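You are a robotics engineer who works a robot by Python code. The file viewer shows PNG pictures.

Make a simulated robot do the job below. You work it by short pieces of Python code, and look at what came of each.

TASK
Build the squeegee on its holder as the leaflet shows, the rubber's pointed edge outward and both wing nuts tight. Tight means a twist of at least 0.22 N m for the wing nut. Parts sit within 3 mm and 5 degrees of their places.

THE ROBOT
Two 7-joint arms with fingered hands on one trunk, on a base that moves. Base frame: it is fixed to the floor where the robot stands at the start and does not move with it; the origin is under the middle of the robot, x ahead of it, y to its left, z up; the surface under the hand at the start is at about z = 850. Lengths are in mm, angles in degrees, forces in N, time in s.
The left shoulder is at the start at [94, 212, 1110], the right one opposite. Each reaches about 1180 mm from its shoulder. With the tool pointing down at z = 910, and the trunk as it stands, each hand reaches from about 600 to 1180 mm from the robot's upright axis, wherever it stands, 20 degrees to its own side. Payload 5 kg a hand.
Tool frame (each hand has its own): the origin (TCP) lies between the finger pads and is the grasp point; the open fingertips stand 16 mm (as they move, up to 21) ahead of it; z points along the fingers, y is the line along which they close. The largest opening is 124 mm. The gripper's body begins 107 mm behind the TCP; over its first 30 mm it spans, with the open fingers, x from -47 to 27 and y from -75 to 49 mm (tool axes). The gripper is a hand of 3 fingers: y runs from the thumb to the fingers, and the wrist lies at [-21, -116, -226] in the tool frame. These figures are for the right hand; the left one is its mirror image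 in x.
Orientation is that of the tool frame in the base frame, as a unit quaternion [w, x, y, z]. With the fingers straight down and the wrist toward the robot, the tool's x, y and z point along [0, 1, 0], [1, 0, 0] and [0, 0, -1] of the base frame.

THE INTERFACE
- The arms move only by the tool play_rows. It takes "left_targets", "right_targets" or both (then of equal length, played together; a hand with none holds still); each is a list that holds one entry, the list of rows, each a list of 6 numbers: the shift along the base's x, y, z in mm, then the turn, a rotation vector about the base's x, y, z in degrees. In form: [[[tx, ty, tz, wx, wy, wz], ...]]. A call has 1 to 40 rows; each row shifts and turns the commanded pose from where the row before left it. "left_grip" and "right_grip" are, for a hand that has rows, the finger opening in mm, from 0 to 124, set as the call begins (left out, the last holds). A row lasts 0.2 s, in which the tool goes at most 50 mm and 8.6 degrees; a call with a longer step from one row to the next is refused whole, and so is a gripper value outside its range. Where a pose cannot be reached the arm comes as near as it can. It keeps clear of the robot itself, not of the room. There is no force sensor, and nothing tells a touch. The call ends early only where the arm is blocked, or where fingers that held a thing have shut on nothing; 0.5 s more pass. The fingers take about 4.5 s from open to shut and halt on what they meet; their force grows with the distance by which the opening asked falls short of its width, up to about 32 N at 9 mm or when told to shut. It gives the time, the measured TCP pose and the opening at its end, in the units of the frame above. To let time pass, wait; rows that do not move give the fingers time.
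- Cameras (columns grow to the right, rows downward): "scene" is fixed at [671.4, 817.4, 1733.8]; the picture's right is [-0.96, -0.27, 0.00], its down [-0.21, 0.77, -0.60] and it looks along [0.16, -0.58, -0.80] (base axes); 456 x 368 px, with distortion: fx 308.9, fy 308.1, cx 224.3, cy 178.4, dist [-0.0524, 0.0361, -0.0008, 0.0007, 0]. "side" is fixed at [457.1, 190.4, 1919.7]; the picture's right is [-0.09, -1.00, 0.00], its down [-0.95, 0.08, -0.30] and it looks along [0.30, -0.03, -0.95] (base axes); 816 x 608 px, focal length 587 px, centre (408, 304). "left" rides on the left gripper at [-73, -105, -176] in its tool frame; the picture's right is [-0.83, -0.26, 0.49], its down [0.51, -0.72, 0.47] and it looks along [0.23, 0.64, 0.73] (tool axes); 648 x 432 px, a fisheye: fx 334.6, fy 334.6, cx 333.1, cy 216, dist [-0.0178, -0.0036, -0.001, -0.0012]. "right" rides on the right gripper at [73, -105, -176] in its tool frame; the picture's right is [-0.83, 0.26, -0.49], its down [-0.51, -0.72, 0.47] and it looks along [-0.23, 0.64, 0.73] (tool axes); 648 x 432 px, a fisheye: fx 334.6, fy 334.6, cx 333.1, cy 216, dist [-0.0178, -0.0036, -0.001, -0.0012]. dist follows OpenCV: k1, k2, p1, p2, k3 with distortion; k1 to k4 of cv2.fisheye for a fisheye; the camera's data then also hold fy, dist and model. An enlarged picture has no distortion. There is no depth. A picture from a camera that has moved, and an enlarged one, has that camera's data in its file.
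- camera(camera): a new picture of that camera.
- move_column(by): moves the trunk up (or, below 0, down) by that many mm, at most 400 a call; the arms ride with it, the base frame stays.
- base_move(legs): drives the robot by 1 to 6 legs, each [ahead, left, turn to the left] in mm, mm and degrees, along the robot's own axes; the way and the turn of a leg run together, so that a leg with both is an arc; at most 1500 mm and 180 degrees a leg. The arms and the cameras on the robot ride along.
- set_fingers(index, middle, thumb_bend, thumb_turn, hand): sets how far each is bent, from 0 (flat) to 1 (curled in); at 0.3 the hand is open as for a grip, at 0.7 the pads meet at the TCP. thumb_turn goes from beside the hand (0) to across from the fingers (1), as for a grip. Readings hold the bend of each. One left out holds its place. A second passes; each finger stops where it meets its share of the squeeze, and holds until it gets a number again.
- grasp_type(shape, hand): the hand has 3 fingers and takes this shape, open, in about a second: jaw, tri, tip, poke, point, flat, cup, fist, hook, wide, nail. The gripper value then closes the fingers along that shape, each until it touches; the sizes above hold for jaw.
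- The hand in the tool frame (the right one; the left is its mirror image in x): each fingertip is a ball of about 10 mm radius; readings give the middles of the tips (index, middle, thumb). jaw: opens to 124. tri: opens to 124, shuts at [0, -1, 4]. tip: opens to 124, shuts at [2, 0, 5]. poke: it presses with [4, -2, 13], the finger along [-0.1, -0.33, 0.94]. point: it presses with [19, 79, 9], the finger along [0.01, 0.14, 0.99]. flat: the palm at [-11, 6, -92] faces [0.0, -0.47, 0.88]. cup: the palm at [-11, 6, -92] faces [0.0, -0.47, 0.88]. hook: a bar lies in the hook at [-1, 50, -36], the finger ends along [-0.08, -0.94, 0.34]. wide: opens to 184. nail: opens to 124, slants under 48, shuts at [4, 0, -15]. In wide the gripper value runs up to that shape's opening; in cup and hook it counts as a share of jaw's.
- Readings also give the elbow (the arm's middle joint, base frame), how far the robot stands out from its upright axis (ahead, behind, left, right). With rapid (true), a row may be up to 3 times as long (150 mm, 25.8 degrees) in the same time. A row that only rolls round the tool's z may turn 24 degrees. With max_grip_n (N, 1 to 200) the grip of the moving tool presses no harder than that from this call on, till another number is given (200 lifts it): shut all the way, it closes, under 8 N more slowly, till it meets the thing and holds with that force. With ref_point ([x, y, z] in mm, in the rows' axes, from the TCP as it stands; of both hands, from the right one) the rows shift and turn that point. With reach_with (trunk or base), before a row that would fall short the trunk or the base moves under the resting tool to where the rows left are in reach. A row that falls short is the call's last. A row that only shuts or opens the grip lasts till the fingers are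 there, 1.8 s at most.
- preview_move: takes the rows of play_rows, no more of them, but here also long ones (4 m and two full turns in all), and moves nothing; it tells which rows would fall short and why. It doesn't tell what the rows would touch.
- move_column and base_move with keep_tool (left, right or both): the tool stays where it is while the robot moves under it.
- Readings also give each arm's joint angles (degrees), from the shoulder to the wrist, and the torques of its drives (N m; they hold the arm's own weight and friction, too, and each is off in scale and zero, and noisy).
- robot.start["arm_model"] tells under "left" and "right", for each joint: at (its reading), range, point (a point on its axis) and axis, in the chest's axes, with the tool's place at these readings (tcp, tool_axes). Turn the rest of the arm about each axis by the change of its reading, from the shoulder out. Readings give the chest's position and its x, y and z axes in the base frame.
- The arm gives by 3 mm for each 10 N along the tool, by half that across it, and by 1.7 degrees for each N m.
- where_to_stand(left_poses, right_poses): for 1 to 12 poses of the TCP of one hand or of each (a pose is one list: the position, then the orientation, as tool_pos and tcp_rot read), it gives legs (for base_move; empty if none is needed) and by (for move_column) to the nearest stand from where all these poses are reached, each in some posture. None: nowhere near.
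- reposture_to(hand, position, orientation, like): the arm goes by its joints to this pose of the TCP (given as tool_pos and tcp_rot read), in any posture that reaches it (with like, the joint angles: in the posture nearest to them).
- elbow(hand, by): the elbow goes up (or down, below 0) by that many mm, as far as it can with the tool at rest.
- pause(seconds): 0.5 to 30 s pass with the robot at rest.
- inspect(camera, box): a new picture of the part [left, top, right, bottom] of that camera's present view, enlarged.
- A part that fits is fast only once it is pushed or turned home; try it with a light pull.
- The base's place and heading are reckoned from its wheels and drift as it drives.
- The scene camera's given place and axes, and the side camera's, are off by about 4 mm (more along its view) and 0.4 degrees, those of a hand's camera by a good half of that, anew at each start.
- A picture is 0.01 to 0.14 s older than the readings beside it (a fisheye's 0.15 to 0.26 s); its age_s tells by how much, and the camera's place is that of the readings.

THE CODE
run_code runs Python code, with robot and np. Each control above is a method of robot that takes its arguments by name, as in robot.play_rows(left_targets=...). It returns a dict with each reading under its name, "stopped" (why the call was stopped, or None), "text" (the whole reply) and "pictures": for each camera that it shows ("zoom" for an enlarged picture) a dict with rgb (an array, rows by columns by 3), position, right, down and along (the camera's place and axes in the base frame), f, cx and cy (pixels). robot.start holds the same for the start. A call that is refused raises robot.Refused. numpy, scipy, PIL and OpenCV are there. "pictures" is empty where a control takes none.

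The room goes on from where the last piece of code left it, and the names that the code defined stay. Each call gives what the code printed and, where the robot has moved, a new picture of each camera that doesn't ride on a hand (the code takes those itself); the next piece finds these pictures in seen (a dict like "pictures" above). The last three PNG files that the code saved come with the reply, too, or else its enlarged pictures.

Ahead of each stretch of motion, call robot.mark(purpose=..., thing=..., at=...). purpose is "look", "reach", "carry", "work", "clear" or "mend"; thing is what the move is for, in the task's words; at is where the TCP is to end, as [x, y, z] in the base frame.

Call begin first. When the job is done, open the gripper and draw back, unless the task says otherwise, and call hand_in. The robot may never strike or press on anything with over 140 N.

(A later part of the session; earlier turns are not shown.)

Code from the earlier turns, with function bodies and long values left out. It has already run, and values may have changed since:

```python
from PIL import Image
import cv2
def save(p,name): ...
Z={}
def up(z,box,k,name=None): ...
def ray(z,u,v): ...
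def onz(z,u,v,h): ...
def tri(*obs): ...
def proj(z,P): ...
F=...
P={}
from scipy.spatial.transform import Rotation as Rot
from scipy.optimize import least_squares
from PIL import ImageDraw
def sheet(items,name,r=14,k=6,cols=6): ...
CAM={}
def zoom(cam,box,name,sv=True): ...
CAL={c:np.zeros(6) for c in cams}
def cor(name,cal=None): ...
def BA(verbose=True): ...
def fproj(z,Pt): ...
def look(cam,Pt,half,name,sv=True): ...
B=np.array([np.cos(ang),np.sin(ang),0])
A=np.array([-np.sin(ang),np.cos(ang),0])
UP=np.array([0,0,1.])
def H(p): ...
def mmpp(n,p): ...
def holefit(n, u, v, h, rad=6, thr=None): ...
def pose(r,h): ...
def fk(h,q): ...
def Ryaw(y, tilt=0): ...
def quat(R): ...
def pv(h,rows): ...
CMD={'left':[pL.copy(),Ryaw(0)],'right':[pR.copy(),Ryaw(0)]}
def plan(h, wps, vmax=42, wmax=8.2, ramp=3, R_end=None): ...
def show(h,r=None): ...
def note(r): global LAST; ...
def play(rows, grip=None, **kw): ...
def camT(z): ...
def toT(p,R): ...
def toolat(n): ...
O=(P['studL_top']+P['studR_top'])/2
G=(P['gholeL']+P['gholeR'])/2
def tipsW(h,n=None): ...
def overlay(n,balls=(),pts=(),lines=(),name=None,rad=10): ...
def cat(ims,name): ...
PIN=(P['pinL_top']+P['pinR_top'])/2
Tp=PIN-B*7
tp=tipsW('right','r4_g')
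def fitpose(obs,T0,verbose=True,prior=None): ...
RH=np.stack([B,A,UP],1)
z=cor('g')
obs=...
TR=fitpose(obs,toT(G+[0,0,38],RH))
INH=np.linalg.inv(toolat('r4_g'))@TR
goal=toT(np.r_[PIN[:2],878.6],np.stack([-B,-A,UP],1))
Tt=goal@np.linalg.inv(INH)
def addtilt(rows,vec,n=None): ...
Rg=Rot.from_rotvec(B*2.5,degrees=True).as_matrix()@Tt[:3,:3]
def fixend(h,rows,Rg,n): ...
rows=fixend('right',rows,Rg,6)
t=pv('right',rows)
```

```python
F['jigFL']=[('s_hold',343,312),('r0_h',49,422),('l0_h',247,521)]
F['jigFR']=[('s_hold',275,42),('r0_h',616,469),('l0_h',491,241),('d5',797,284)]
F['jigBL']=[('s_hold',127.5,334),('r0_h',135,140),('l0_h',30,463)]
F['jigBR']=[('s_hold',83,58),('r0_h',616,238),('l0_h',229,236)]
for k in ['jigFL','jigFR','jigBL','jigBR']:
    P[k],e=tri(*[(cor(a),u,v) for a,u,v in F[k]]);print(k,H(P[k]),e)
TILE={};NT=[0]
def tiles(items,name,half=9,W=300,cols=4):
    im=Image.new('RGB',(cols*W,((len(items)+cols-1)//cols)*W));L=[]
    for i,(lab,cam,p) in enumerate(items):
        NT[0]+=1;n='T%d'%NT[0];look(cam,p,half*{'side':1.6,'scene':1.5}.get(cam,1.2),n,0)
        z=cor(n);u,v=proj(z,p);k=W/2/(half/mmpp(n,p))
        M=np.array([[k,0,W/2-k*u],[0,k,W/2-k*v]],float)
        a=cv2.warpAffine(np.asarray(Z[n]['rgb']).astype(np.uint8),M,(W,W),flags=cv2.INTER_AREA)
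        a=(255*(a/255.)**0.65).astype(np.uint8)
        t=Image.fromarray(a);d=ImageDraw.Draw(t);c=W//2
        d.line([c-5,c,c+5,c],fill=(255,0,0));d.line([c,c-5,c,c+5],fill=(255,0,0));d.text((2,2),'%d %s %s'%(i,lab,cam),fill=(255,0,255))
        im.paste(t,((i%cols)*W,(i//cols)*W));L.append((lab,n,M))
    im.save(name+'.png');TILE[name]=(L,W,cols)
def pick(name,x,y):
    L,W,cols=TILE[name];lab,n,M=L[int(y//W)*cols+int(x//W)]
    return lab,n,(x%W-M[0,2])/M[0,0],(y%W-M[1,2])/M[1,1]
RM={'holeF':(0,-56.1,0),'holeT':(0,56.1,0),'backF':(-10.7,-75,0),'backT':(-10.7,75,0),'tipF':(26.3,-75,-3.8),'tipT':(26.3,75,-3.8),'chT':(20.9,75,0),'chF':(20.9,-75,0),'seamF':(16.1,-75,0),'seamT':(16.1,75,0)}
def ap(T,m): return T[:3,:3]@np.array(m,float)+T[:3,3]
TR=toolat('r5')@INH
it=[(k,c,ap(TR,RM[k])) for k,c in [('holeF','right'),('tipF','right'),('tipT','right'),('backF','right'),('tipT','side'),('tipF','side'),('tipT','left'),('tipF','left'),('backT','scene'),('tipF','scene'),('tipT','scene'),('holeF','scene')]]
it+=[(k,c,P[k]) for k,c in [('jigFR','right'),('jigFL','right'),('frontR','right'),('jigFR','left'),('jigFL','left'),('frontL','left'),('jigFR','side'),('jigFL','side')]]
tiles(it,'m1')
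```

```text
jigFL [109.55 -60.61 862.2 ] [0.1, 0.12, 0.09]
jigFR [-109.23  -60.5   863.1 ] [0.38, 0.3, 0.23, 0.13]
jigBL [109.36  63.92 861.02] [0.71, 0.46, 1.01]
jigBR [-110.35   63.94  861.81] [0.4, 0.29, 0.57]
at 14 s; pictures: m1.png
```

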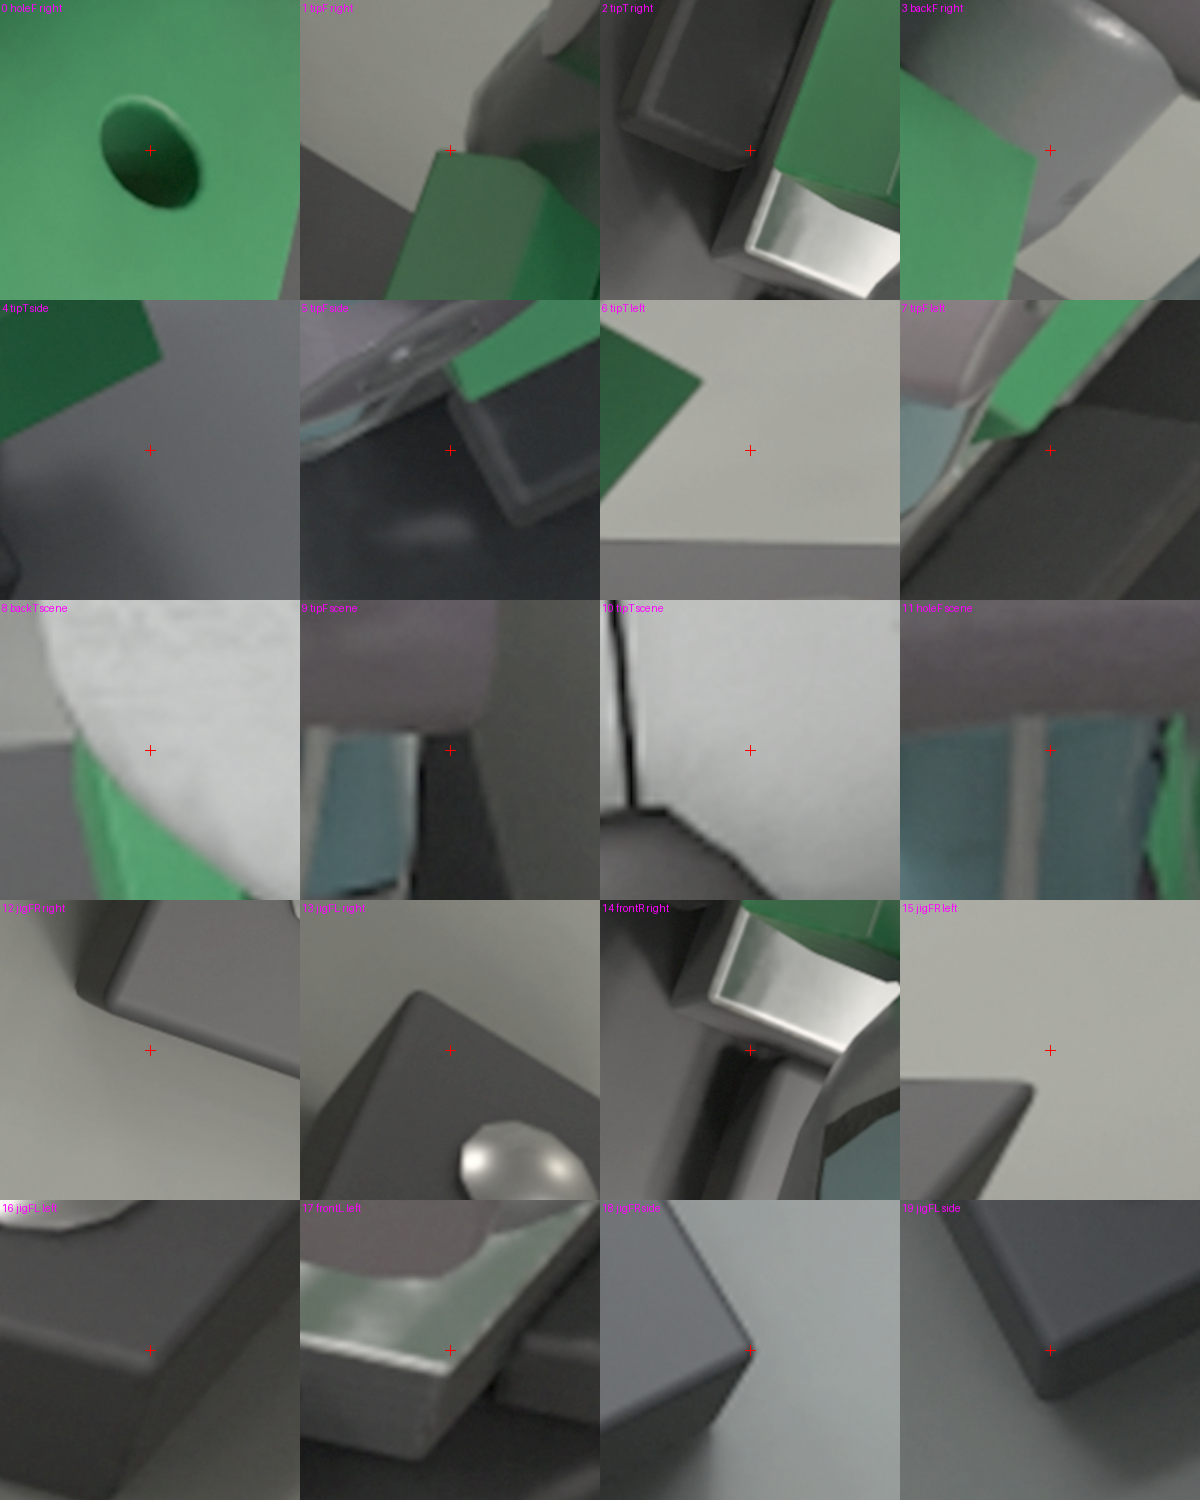

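```python
SHOT={}
def shot(n): return (CAM[n],)+tuple(np.round(Z[n]['position'],1))
def cor(name,cal=None,sh=None):
    z=Z[name];x=(cal or CAL)[CAM[name]]+(sh if sh is not None else SHOT).get(shot(name),np.zeros(6))
    R=np.stack([z['right'],z['down'],z['along']],1)
    R2=R@Rot.from_rotvec(np.radians(x[3:])).as_matrix()
    return dict(position=np.array(z['position'])+R@x[:3],right=R2[:,0],down=R2[:,1],along=R2[:,2],f=z['f'],cx=z['cx']-.5,cy=z['cy']-.5)
def rerr(z,p,u,v):
    o,d=ray(z,u,v);e=(p-o)-d*((p-o)@d);e1=np.cross(z['down'],d);e1/=np.linalg.norm(e1);return [e@e1,e@np.cross(d,e1)]
def fitall(obs,model,T0,prior=None,verbose=True):
    shots=sorted(set(shot(o[1]) for o in obs if CAM[o[1]] in('left','right')))
    def mk(x): return toT(T0[:3,3]+x[:3],Rot.from_rotvec(x[3:6],degrees=True).as_matrix()@T0[:3,:3])
    def res(x):
        T=mk(x);sh={s:x[6+6*i:12+6*i] for i,s in enumerate(shots)};r=[]
        for lab,n,u,v in obs:
            p=ap(T,model[lab]) if lab in model else P[lab]
            r+=rerr(cor(n,sh=sh),p,u,v)
        r=list(np.array(r)/.2)
        for s in shots:r+=list(sh[s]/[2,2,2,.2,.2,.2])
        r+=list(x[:6]/np.array(prior or [20,20,20,3,3,10]))
        return np.array(r)
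    s=least_squares(res,np.zeros(6+6*len(shots)));sd=np.sqrt(np.diag(np.linalg.inv(s.jac.T@s.jac)))
    for i,k in enumerate(shots):SHOT[k]=s.x[6+6*i:12+6*i];print(k[0],SHOT[k])
    if verbose:print([(o[0],CAM[o[1]],round(float(np.hypot(*s.fun[2*i:2*i+2])*.2),2)) for i,o in enumerate(obs)],'sd',sd[:6])
    return mk(s.x)
def Hp(a,b,z): return O+A*a+B*b+UP*z
P['jigFL']=onz(cor(pick('m1',1055,1352)[1]),*pick('m1',1055,1352)[2:],862.4);P['jigFR']=onz(cor(pick('m1',755,1352)[1]),*pick('m1',755,1352)[2:],862.4);print(H(P['jigFL']),H(P['jigFR']))
obs=[pick('m1',*xy) for xy in [(151,153),(438,150),(774,167),(1036,157),(162,357),(467,402),(704,381),(1032,432),(107,1005),(417,988),(711,1000),(1038,1083),(150,1372),(446,1374)]]
TR=fitall(obs,RM,TR)
RG=np.stack([-B,-A,UP],1)
def rep(T,model,keys):
    print({k:H(ap(T,model[k])).round(2).tolist() for k in keys})
rep(TR,RM,['holeF','holeT','backF','backT','tipF','tipT']);print(H(P['pinL_top']),H(P['pinR_top']))
e=Rot.from_matrix(TR[:3,:3]@RG.T).as_rotvec(degrees=True);print('rot A,B,z',e@A,e@B,e[2])
def rublines(T): 
    L=[[ap(T,(x,y,z)) for y in(-75,75)] for x,z in[(-10.7,0),(16.1,0),(20.9,0),(26.3,-3.8),(-10.7,-8)]]
    for y in(-75,75):L.append([ap(T,(x,y,z)) for x,z in[(-10.7,0),(20.9,0),(26.3,-3.8),(20.9,-8),(-10.7,-8),(-10.7,0)]])
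    for y in(-56.1,56.1):L.append([ap(T,(3.6*np.cos(t),y+3.6*np.sin(t),0)) for t in np.linspace(0,6.3,25)])
    return L
look('scene',TR[:3,3],85,'s5',0)
cat([overlay(n,lines=rublines(TR),pts=[P[k] for k in('backL','backR','stepL','stepR','studL_top','studR_top')]) for n in('d5','s5')],'a')
```

```text
[109.41 -60.96 862.4 ] [-109.63  -60.66  862.4 ]
left [-0.2  -0.88  1.21  0.06  0.12 -0.02]
right [ 1.7   1.93  0.23 -0.23  0.02 -0.26]
[('holeF', 'right', 0.37), ('tipF', 'right', 0.22), ('tipT', 'right', 0.11), ('backF', 'right', 0.16), ('tipT', 'side', 0.19), ('tipF', 'side', 0.19), ('tipT', 'left', 0.06), ('tipF', 'left', 0.3), ('jigFR', 'right', 0.1), ('jigFL', 'right', 0.25), ('frontR', 'right', 0.14), ('jigFR', 'left', 0.08), ('jigFL', 'left', 0.23), ('frontL', 'left', 0.12)] sd [0.13 0.13 0.3  0.23 0.52 0.08]
{'holeF': [56.35, -20.16, 905.08], 'holeT': [-55.81, -18.99, 902.75], 'backF': [75.36, -9.66, 905.24], 'backT': [-74.59, -8.09, 902.13], 'tipF': [75.03, -46.73, 902.23], 'tipT': [-74.91, -45.16, 899.11]}
[ 56.12 -24.06 877.7 ] [-55.99 -23.88 877.69]
rot A,B,z 1.2164716349222182 1.184502310459924 0.6105025752561086
at 14 s; pictures: a.png
```

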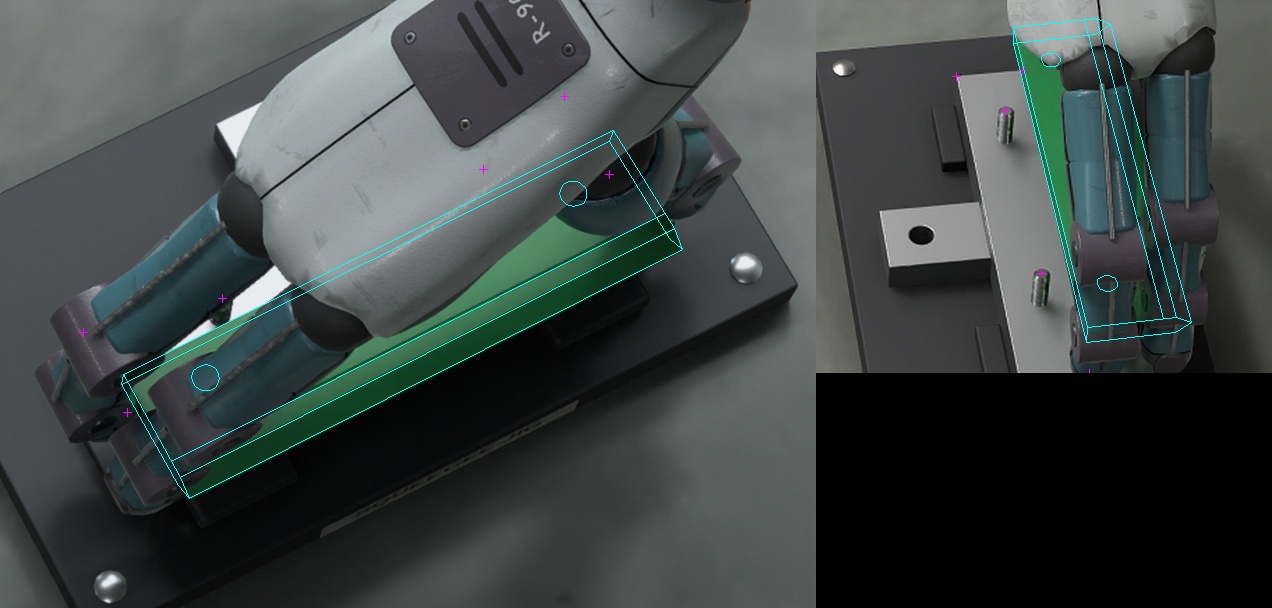

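```python
def objrows(h,Tnow,Tgoal,w=(1,2,2,1)):
    D=Tgoal@np.linalg.inv(Tnow);p=CMD[h][0];dp=ap(D,p)-p;rv=Rot.from_matrix(D[:3,:3]).as_rotvec(degrees=True)
    print('shift',dp,'turn',rv);w=np.array(w)/sum(w)
    return [list(np.r_[dp,rv]*k) for k in w]
def rv(v): return Rot.from_rotvec(v,degrees=True).as_matrix()
Tg=toT(Hp(0.0,-23.97,892.5),rv(B*3.5)@RG)
r=play({'right':objrows('right',TR,Tg)});show('right')
TR=Tg
def rubtiles():
    it=[(k,c,ap(TR,RM[k])) for k,c in [('holeF','right'),('tipF','right'),('tipT','right'),('backF','right'),('tipT','side'),('tipF','side'),('tipT','left'),('tipF','left'),('backT','scene')]]
    it+=[(k,c,P[k]) for k,c in [('jigFR','right'),('jigFL','right'),('frontR','right'),('jigFR','left'),('jigFL','left'),('stepR','scene'),('stepL','side')]]
    tiles(it,'m1')
rubtiles()
```

```text
shift [ -3.98  -1.61 -11.57] turn [ 2.6  -0.24 -0.65]
right t 15.1 pos [764.7  55.7 888.9] cmd [763.22  54.59 888.43] yaw 111.51 roterr [-0.19  0.03  0.12] gap 141.5 stopped None
  tips [[8.5, 79.7, -1.9], [-15.1, 79.3, 2.8], [1.0, -86.5, -4.9]] bend [0.28, 0.27, 0.0, 0.98] 
  q [113.8, 24.7, -72.7, 79.5, 112.7, -79.1, -59.7] tq [44.14, -5.58, 13.02, 4.7, 0.86, 0.61, 0.42] elbow [538.1, -379.5, 1032.7] chest [77.7, -0.7, 1122.3]
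at 15 s; pictures: scene, side, m1.png
```

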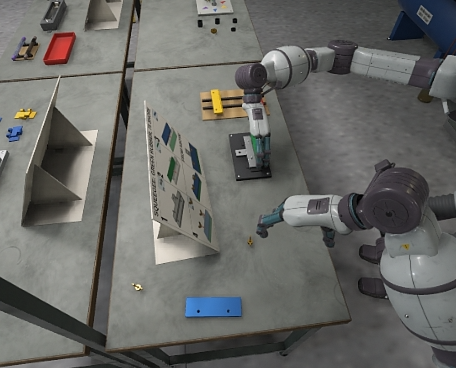

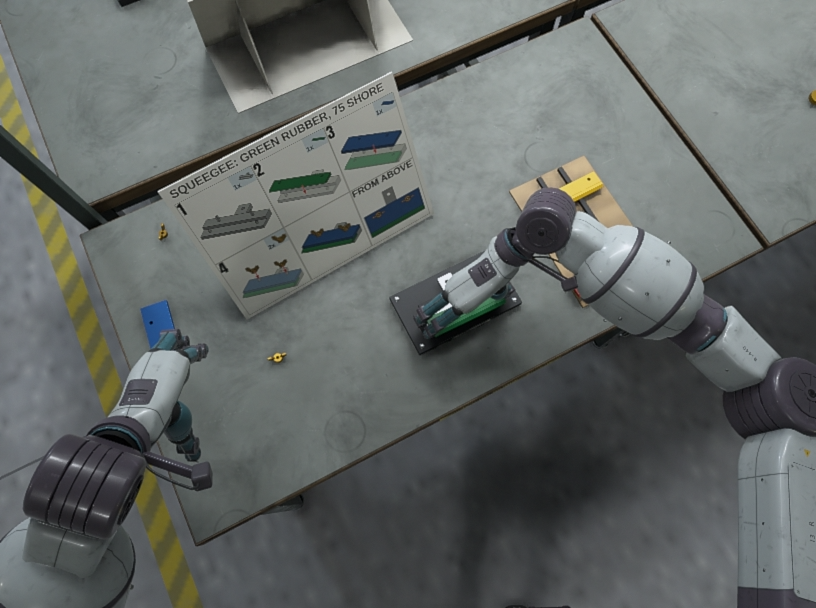

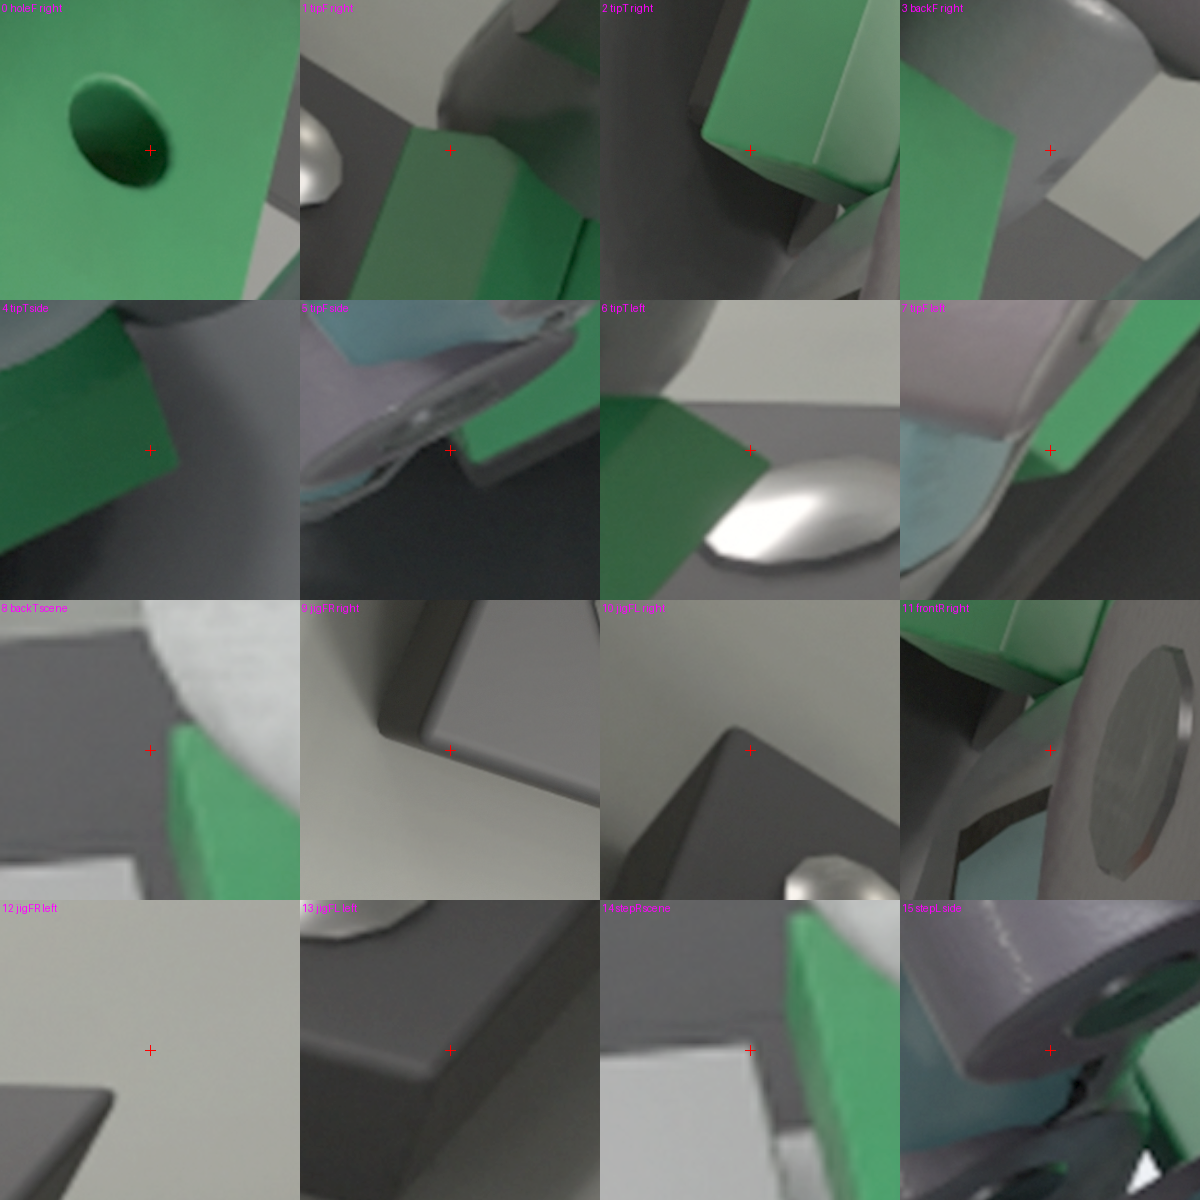

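```python
obs=[pick('m1',*xy) for xy in [(120,131),(413,127),(701,135),(1016,136),(179,464),(475,464),(771,465),(1069,473),(173,729),(420,741),(733,723),(118,1090),(429,1083)]]
TR=fitall(obs,RM,TR,prior=[20,20,20,1,1,5])
rep(TR,RM,['holeF','holeT','backF','backT'])
e=Rot.from_matrix(TR[:3,:3]@RG.T).as_rotvec(degrees=True);print('rot A,B,z',e@A,e@B,e[2])
print('hole bottoms',H(ap(TR,(0,-56.1,-8))),H(ap(TR,(0,56.1,-8))))
look('left',Hp(82,-22,882),28,'t3',0);look('scene',Hp(82,-22,882),35,'t6',0);cat([overlay(n) for n in('t3','t6')],'a')
```

```text
left [ 0.41 -0.86  0.45  0.14  0.08 -0.01]
right [ 0.65  1.43  0.92  0.03  0.06 -0.21]
[('holeF', 'right', 0.29), ('tipF', 'right', 0.13), ('tipT', 'right', 0.27), ('backF', 'right', 0.22), ('tipT', 'side', 0.16), ('tipF', 'side', 0.24), ('tipT', 'left', 0.16), ('tipF', 'left', 0.18), ('backT', 'scene', 0.1), ('jigFR', 'right', 0.14), ('jigFL', 'right', 0.22), ('jigFR', 'left', 0.09), ('jigFL', 'left', 0.14)] sd [0.11 0.13 0.21 0.2  0.36 0.07]
{'holeF': [55.05, -25.27, 895.9], 'holeT': [-56.97, -25.54, 889.64], 'backF': [73.9, -14.52, 896.9], 'backT': [-75.86, -14.89, 888.54]}
rot A,B,z 0.26060720452830155 3.197739060856614 -0.13476327008960895
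hole bottoms [ 55.5  -25.3  887.91] [-56.52 -25.58 881.65]
at 15 s; pictures: a.png
```

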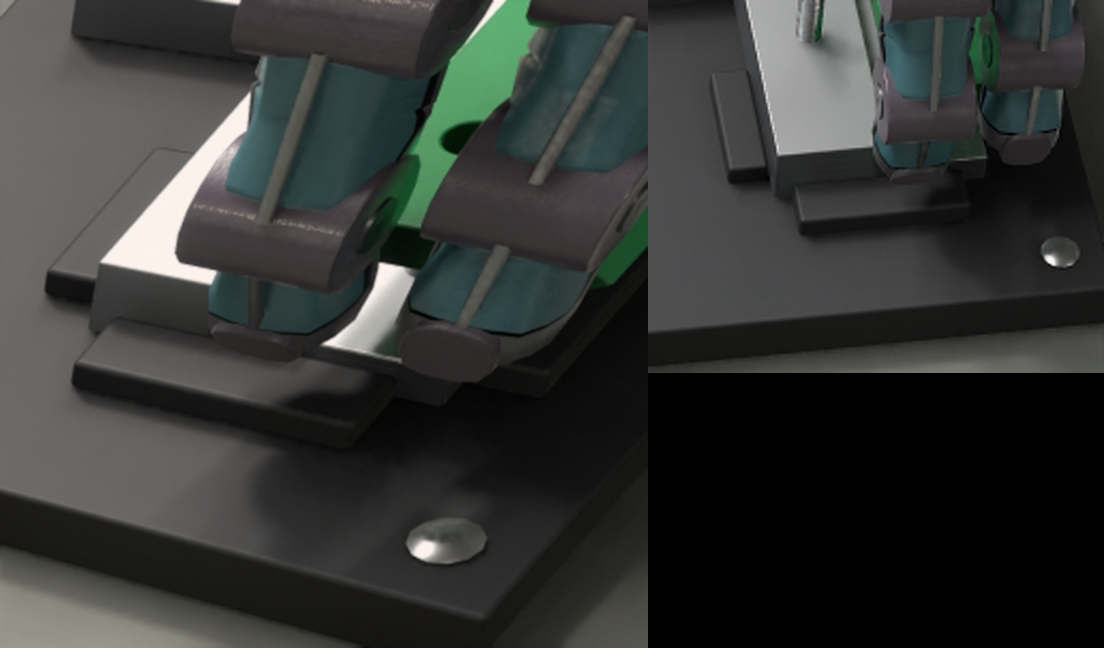

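```python
d=A*0.7+B*1.2
rows=[[*(d*.6-UP*.7),0,0,0.07],[*(d*.4-UP*1),0,0,0.06],[0,0,-1.8,0,0,0],[0,0,-2,0,0,0],[0,0,-2,0,0,0]]
r=play({'right':rows});show('right')
TR[:3,3]+=d-UP*7.5
rubtiles()
```

```text
right t 16.6 pos [763.9  57.1 879.5] cmd [764.06  55.69 880.93] yaw 111.64 roterr [-0.19  0.02  0.13] gap 141.5 stopped None
  tips [[8.5, 79.7, -1.9], [-15.1, 79.3, 2.8], [1.0, -86.5, -4.9]] bend [0.28, 0.27, 0.0, 0.98] 
  q [113.3, 24.6, -72.7, 79.5, 112.3, -78.9, -60.0] tq [42.9, -6.26, 13.0, 4.81, 0.98, 0.46, 0.58] elbow [536.6, -378.4, 1033.5] chest [77.9, -0.5, 1122.3]
at 17 s; pictures: scene, side, m1.png
```

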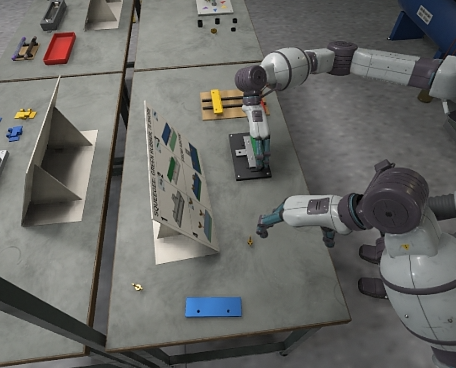

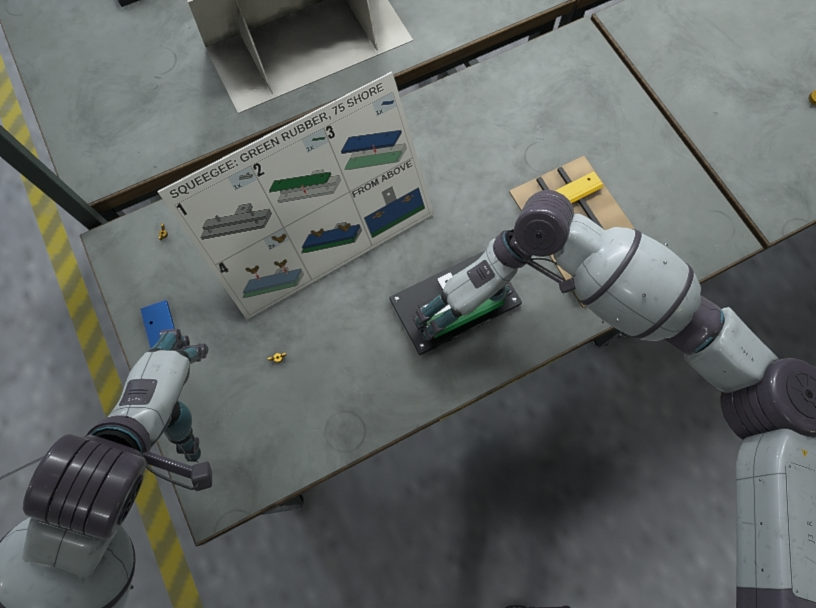

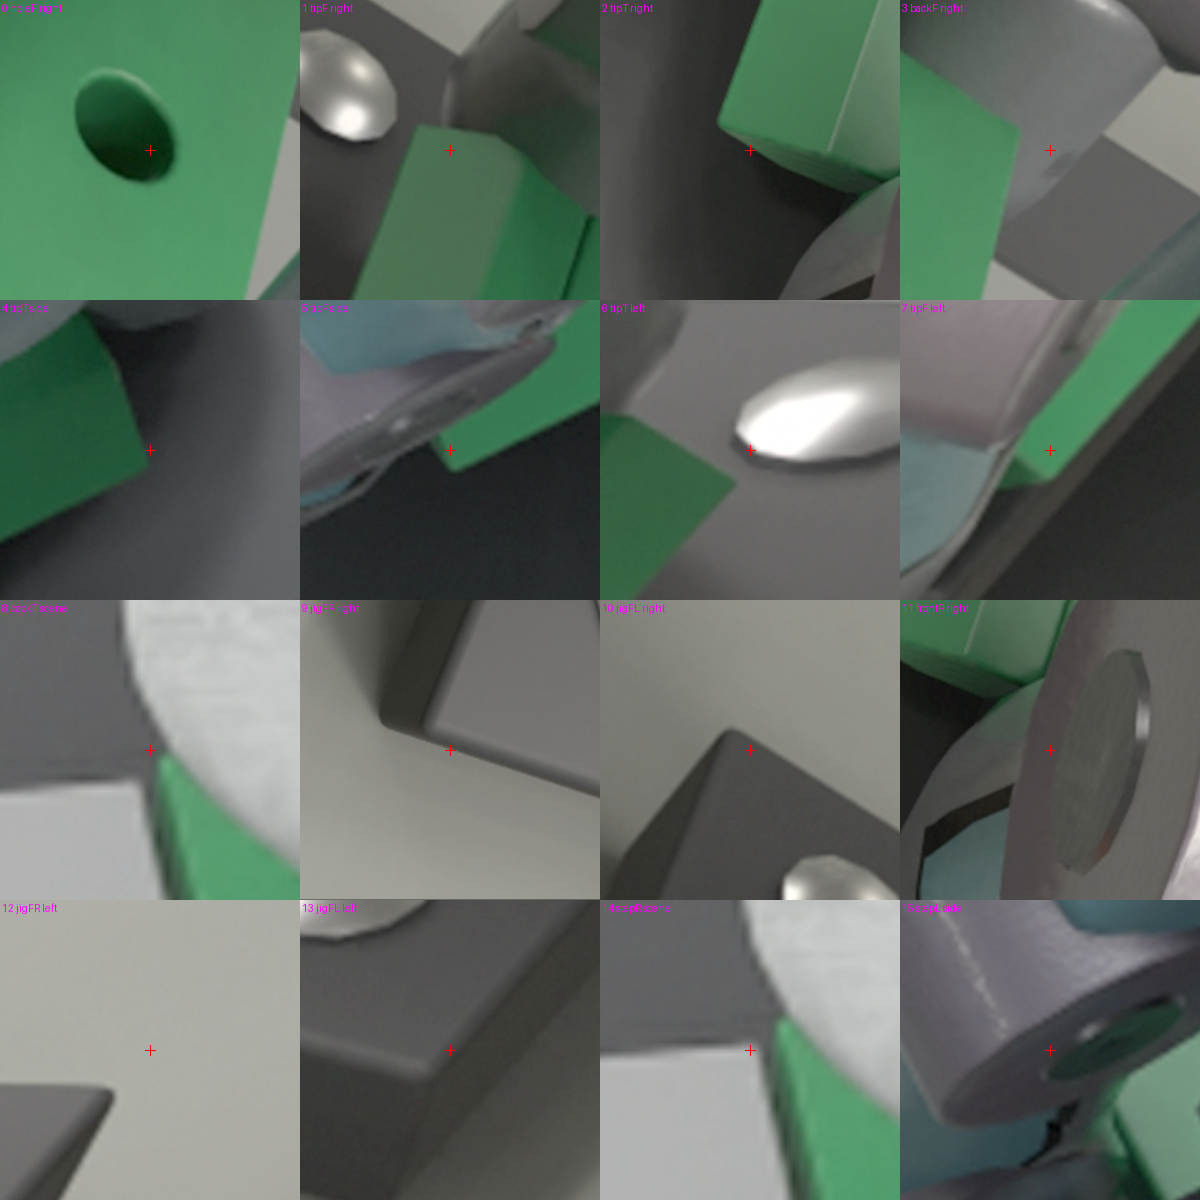

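```python
obs=[pick('m1',*xy) for xy in [(125,126),(418,125),(718,124),(1020,131),(149,466),(454,472),(737,483),(1052,483),(160,760),(423,731),(730,725),(118,1089),(429,1081)]]
TR=fitall(obs,RM,TR,prior=[20,20,20,1,1,5])
def rubrep():
    rep(TR,RM,['holeF','holeT','backF','backT'])
    e=Rot.from_matrix(TR[:3,:3]@RG.T).as_rotvec(degrees=True);print('rot A,B,z',e@A,e@B,e[2])
    print('hole bottoms',H(ap(TR,(0,-56.1,-8))),H(ap(TR,(0,56.1,-8))))
rubrep()
look('left',Hp(82,-22,882),28,'t3',0);look('scene',Hp(82,-22,882),35,'t6',0);cat([overlay(n) for n in('t3','t6')],'a')
```

```text
left [ 0.5  -0.75  1.07  0.11  0.12 -0.03]
right [ 0.93  0.72  0.36 -0.08  0.03 -0.24]
[('holeF', 'right', 0.38), ('tipF', 'right', 0.24), ('tipT', 'right', 0.06), ('backF', 'right', 0.29), ('tipT', 'side', 0.36), ('tipF', 'side', 0.42), ('tipT', 'left', 0.23), ('tipF', 'left', 0.24), ('backT', 'scene', 0.12), ('jigFR', 'right', 0.14), ('jigFL', 'right', 0.41), ('jigFR', 'left', 0.22), ('jigFL', 'left', 0.22)] sd [0.11 0.12 0.2  0.2  0.36 0.07]
{'holeF': [56.09, -24.95, 888.05], 'holeT': [-55.94, -25.03, 881.88], 'backF': [74.96, -14.23, 888.96], 'backT': [-74.81, -14.34, 880.7]}
rot A,B,z 0.7303005109036426 3.156597805536001 -0.0223914505821086
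hole bottoms [ 56.53 -25.05 880.07] [-55.5  -25.13 873.89]
at 17 s; pictures: a.png
```

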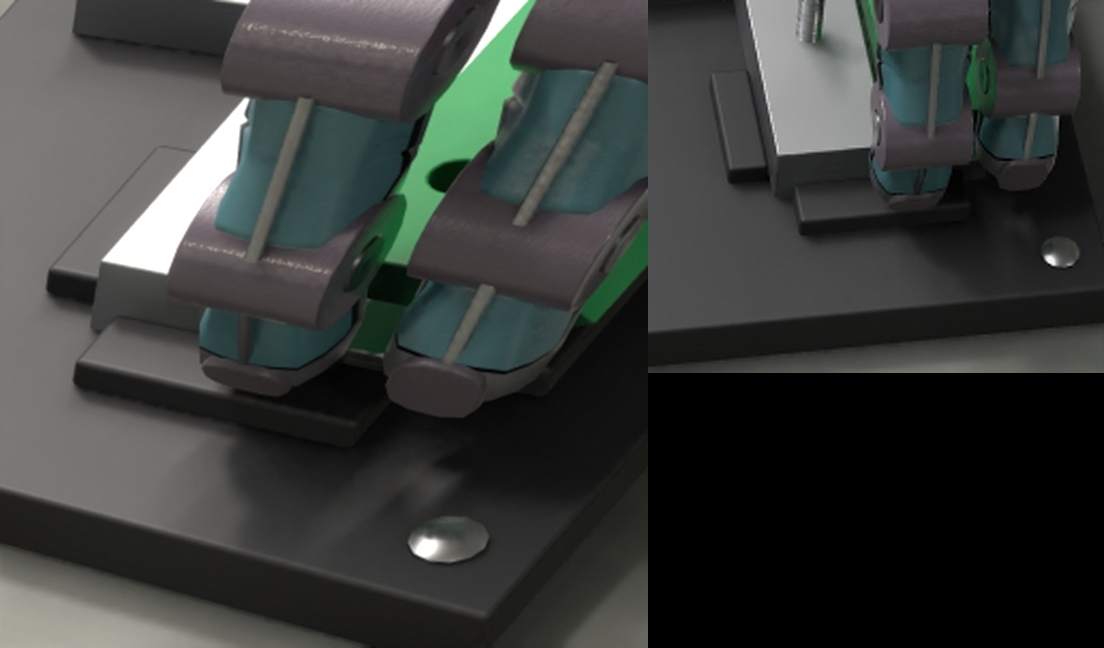

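```python
Tg=toT(TR[:3,3]+B*0.6-A*0.15-UP*3.5,rv(-B*1.1)@TR[:3,:3])
r=play({'right':objrows('right',TR,Tg,w=(1,1,1))});show('right');TR=Tg
rubtiles()
look('left',Hp(82,-22,882),28,'t3',0);look('scene',Hp(82,-22,882),35,'t6',0);cat([overlay(n) for n in('t3','t6')],'a')
```

```text
shift [ 0.64  0.02 -3.54] turn [-1.02 -0.42 -0.  ]
right t 17.5 pos [764.5  57.3 878.5] cmd [764.7   55.71 877.39] yaw 111.64 roterr [ 0.22 -0.03 -0.01] gap 141.5 stopped None
  tips [[8.5, 79.7, -1.9], [-15.1, 79.3, 2.8], [1.9, -86.4, -5.3]] bend [0.28, 0.27, 0.0, 0.98] 
  q [113.4, 24.4, -73.0, 79.4, 111.6, -78.9, -59.9] tq [42.79, -6.2, 12.06, 3.17, 0.52, 0.45, 0.42] elbow [535.5, -380.1, 1028.9] chest [77.6, -0.7, 1122.4]
at 18 s; pictures: scene, side, m1.png, a.png
```

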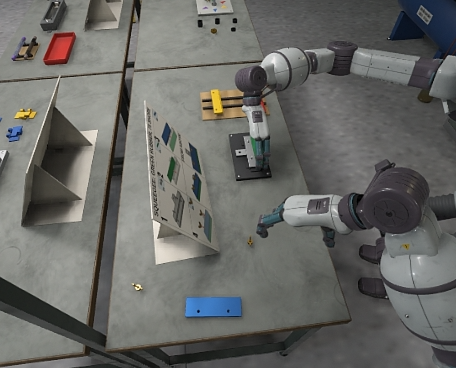

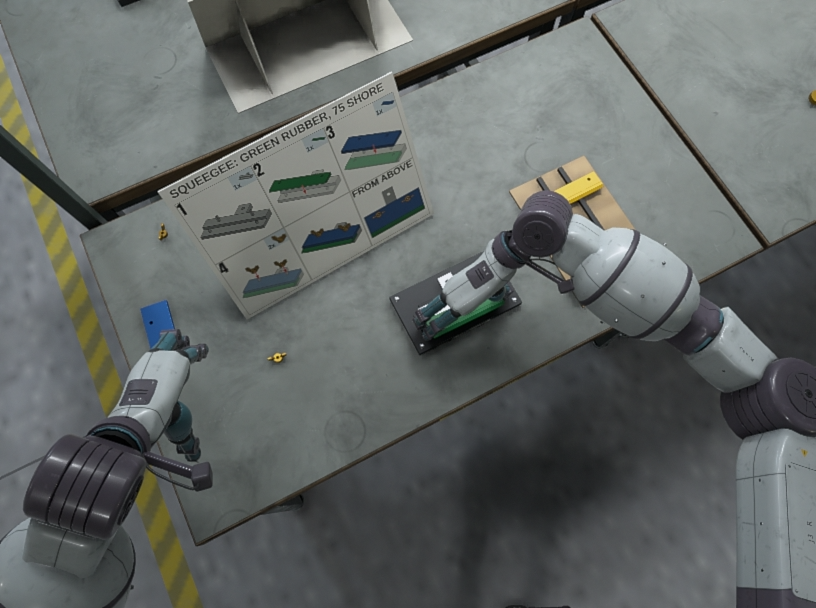

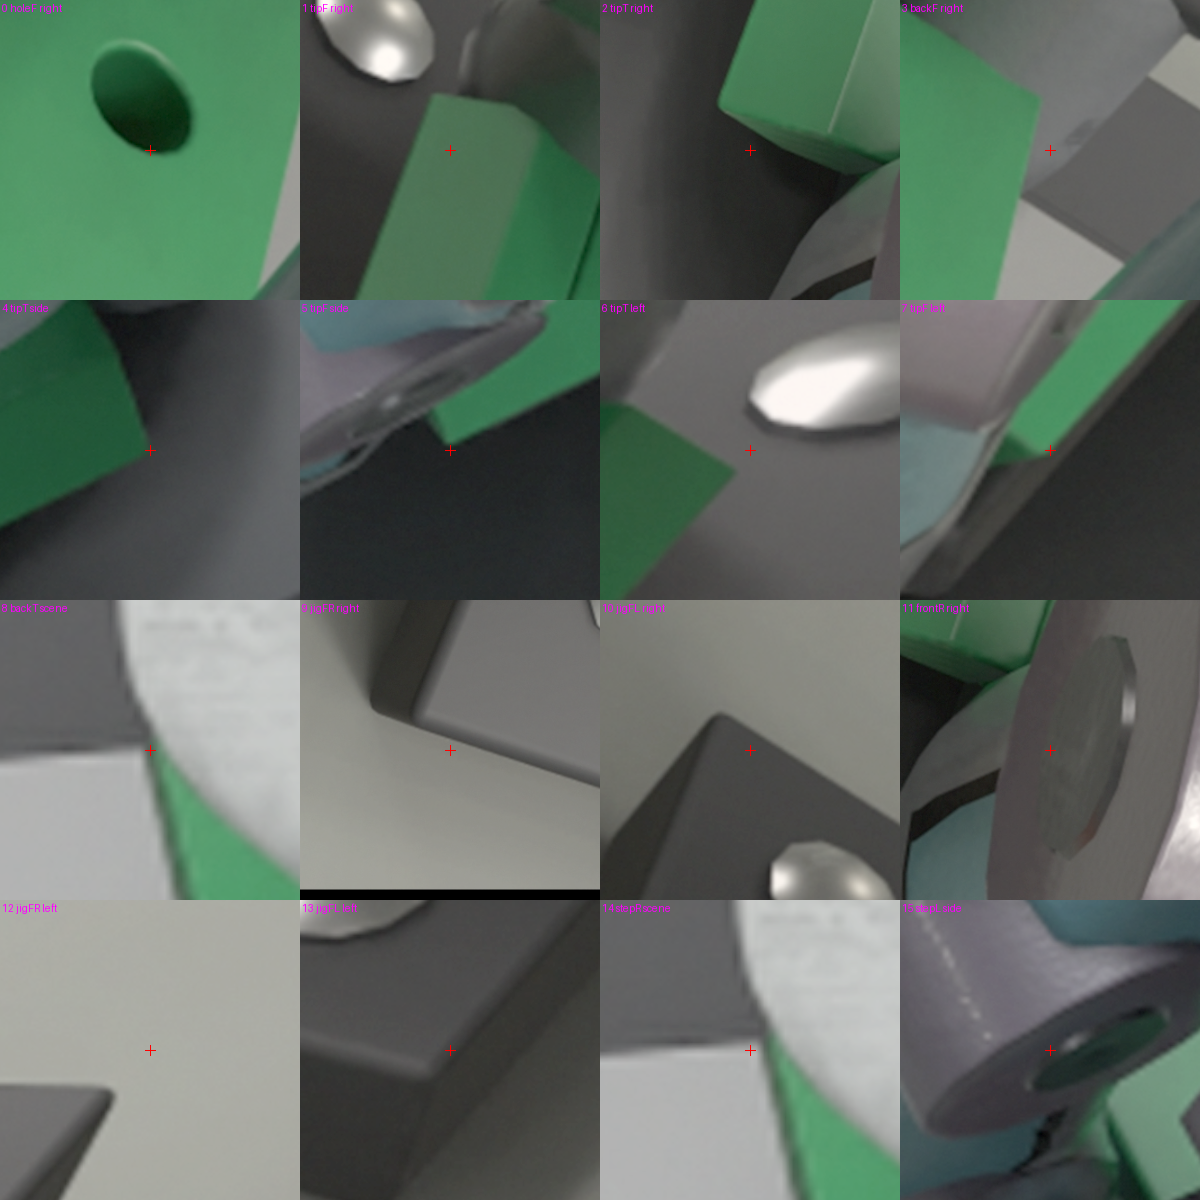

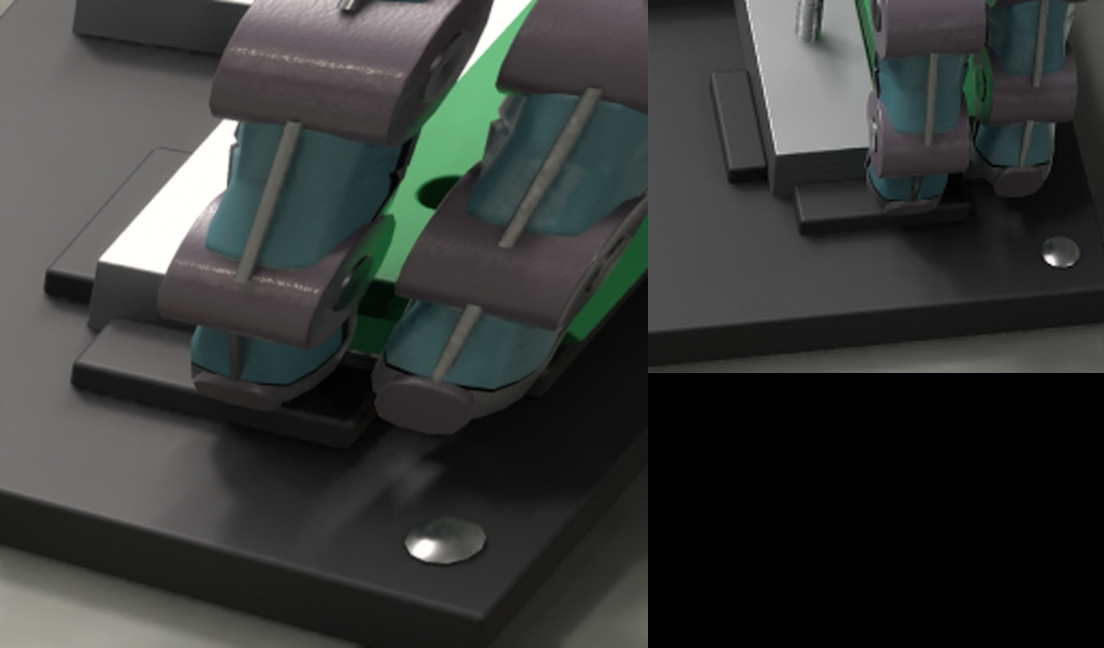

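```python
obs=[pick('m1',*xy) for xy in [(141,97),(433,93),(718,105),(1041,102),(150,451),(449,445),(736,472),(1041,458),(413,718),(718,709),(118,1089),(429,1081)]]
TR=fitall(obs,RM,TR,prior=[20,20,20,1,1,5]);rubrep()
e=H(ap(TR,(0,-56.1,-8)))-H(P['pinL_top'])
if np.hypot(e[0],e[1])<1.2:
    robot.mark(purpose='clear',thing='green rubber',at=[float(x) for x in CMD['right'][0]])
    r=play({'right':[[0]*6]},grip={'right':166});show('right')
    look('right',np.r_[PIN[:2],878],100,'r6');look('side',np.r_[PIN[:2],878],110,'d6')
    look('left',Hp(70,-22,878),35,'t3',0);look('right',Hp(60,-22,878),30,'t6',0);cat([overlay(n) for n in('t3','t6')],'a')
```

```text
left [ 0.08 -0.89  0.24  0.09  0.09 -0.02]
right [ 1.6   2.01  0.41 -0.04  0.06 -0.15]
[('holeF', 'right', 0.28), ('tipF', 'right', 0.24), ('tipT', 'right', 0.15), ('backF', 'right', 0.31), ('tipT', 'side', 0.16), ('tipF', 'side', 0.15), ('tipT', 'left', 0.05), ('tipF', 'left', 0.19), ('jigFR', 'right', 0.02), ('jigFL', 'right', 0.2), ('jigFR', 'left', 0.04), ('jigFL', 'left', 0.15)] sd [0.12 0.13 0.28 0.21 0.47 0.08]
{'holeF': [56.13, -24.4, 885.3], 'holeT': [-55.97, -24.76, 880.7], 'backF': [74.99, -13.65, 885.95], 'backT': [-74.88, -14.12, 879.8]}
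rot A,B,z 0.7037997010872837 2.350263165304333 -0.1657941838889989
hole bottoms [ 56.46 -24.5  877.31] [-55.64 -24.86 872.71]
right t 19.1 pos [763.   57.5 878. ] cmd [764.7   55.71 877.39] yaw 111.64 roterr [-0.01 -0.07  0.1 ] gap 167.0 stopped None
  tips [[9.6, 92.3, -11.3], [-16.3, 92.6, -10.0], [-0.1, -95.0, -9.8]] bend [0.21, 0.21, 0.03, 1.0] 
  q [113.4, 24.4, -73.0, 79.4, 111.6, -78.9, -59.9] tq [44.13, -6.52, 13.2, 4.12, 0.81, 0.54, 0.46] elbow [535.5, -380.1, 1028.9] chest [77.7, -0.6, 1122.3]
at 19 s; pictures: scene, side, r6.png, d6.png, a.png
```

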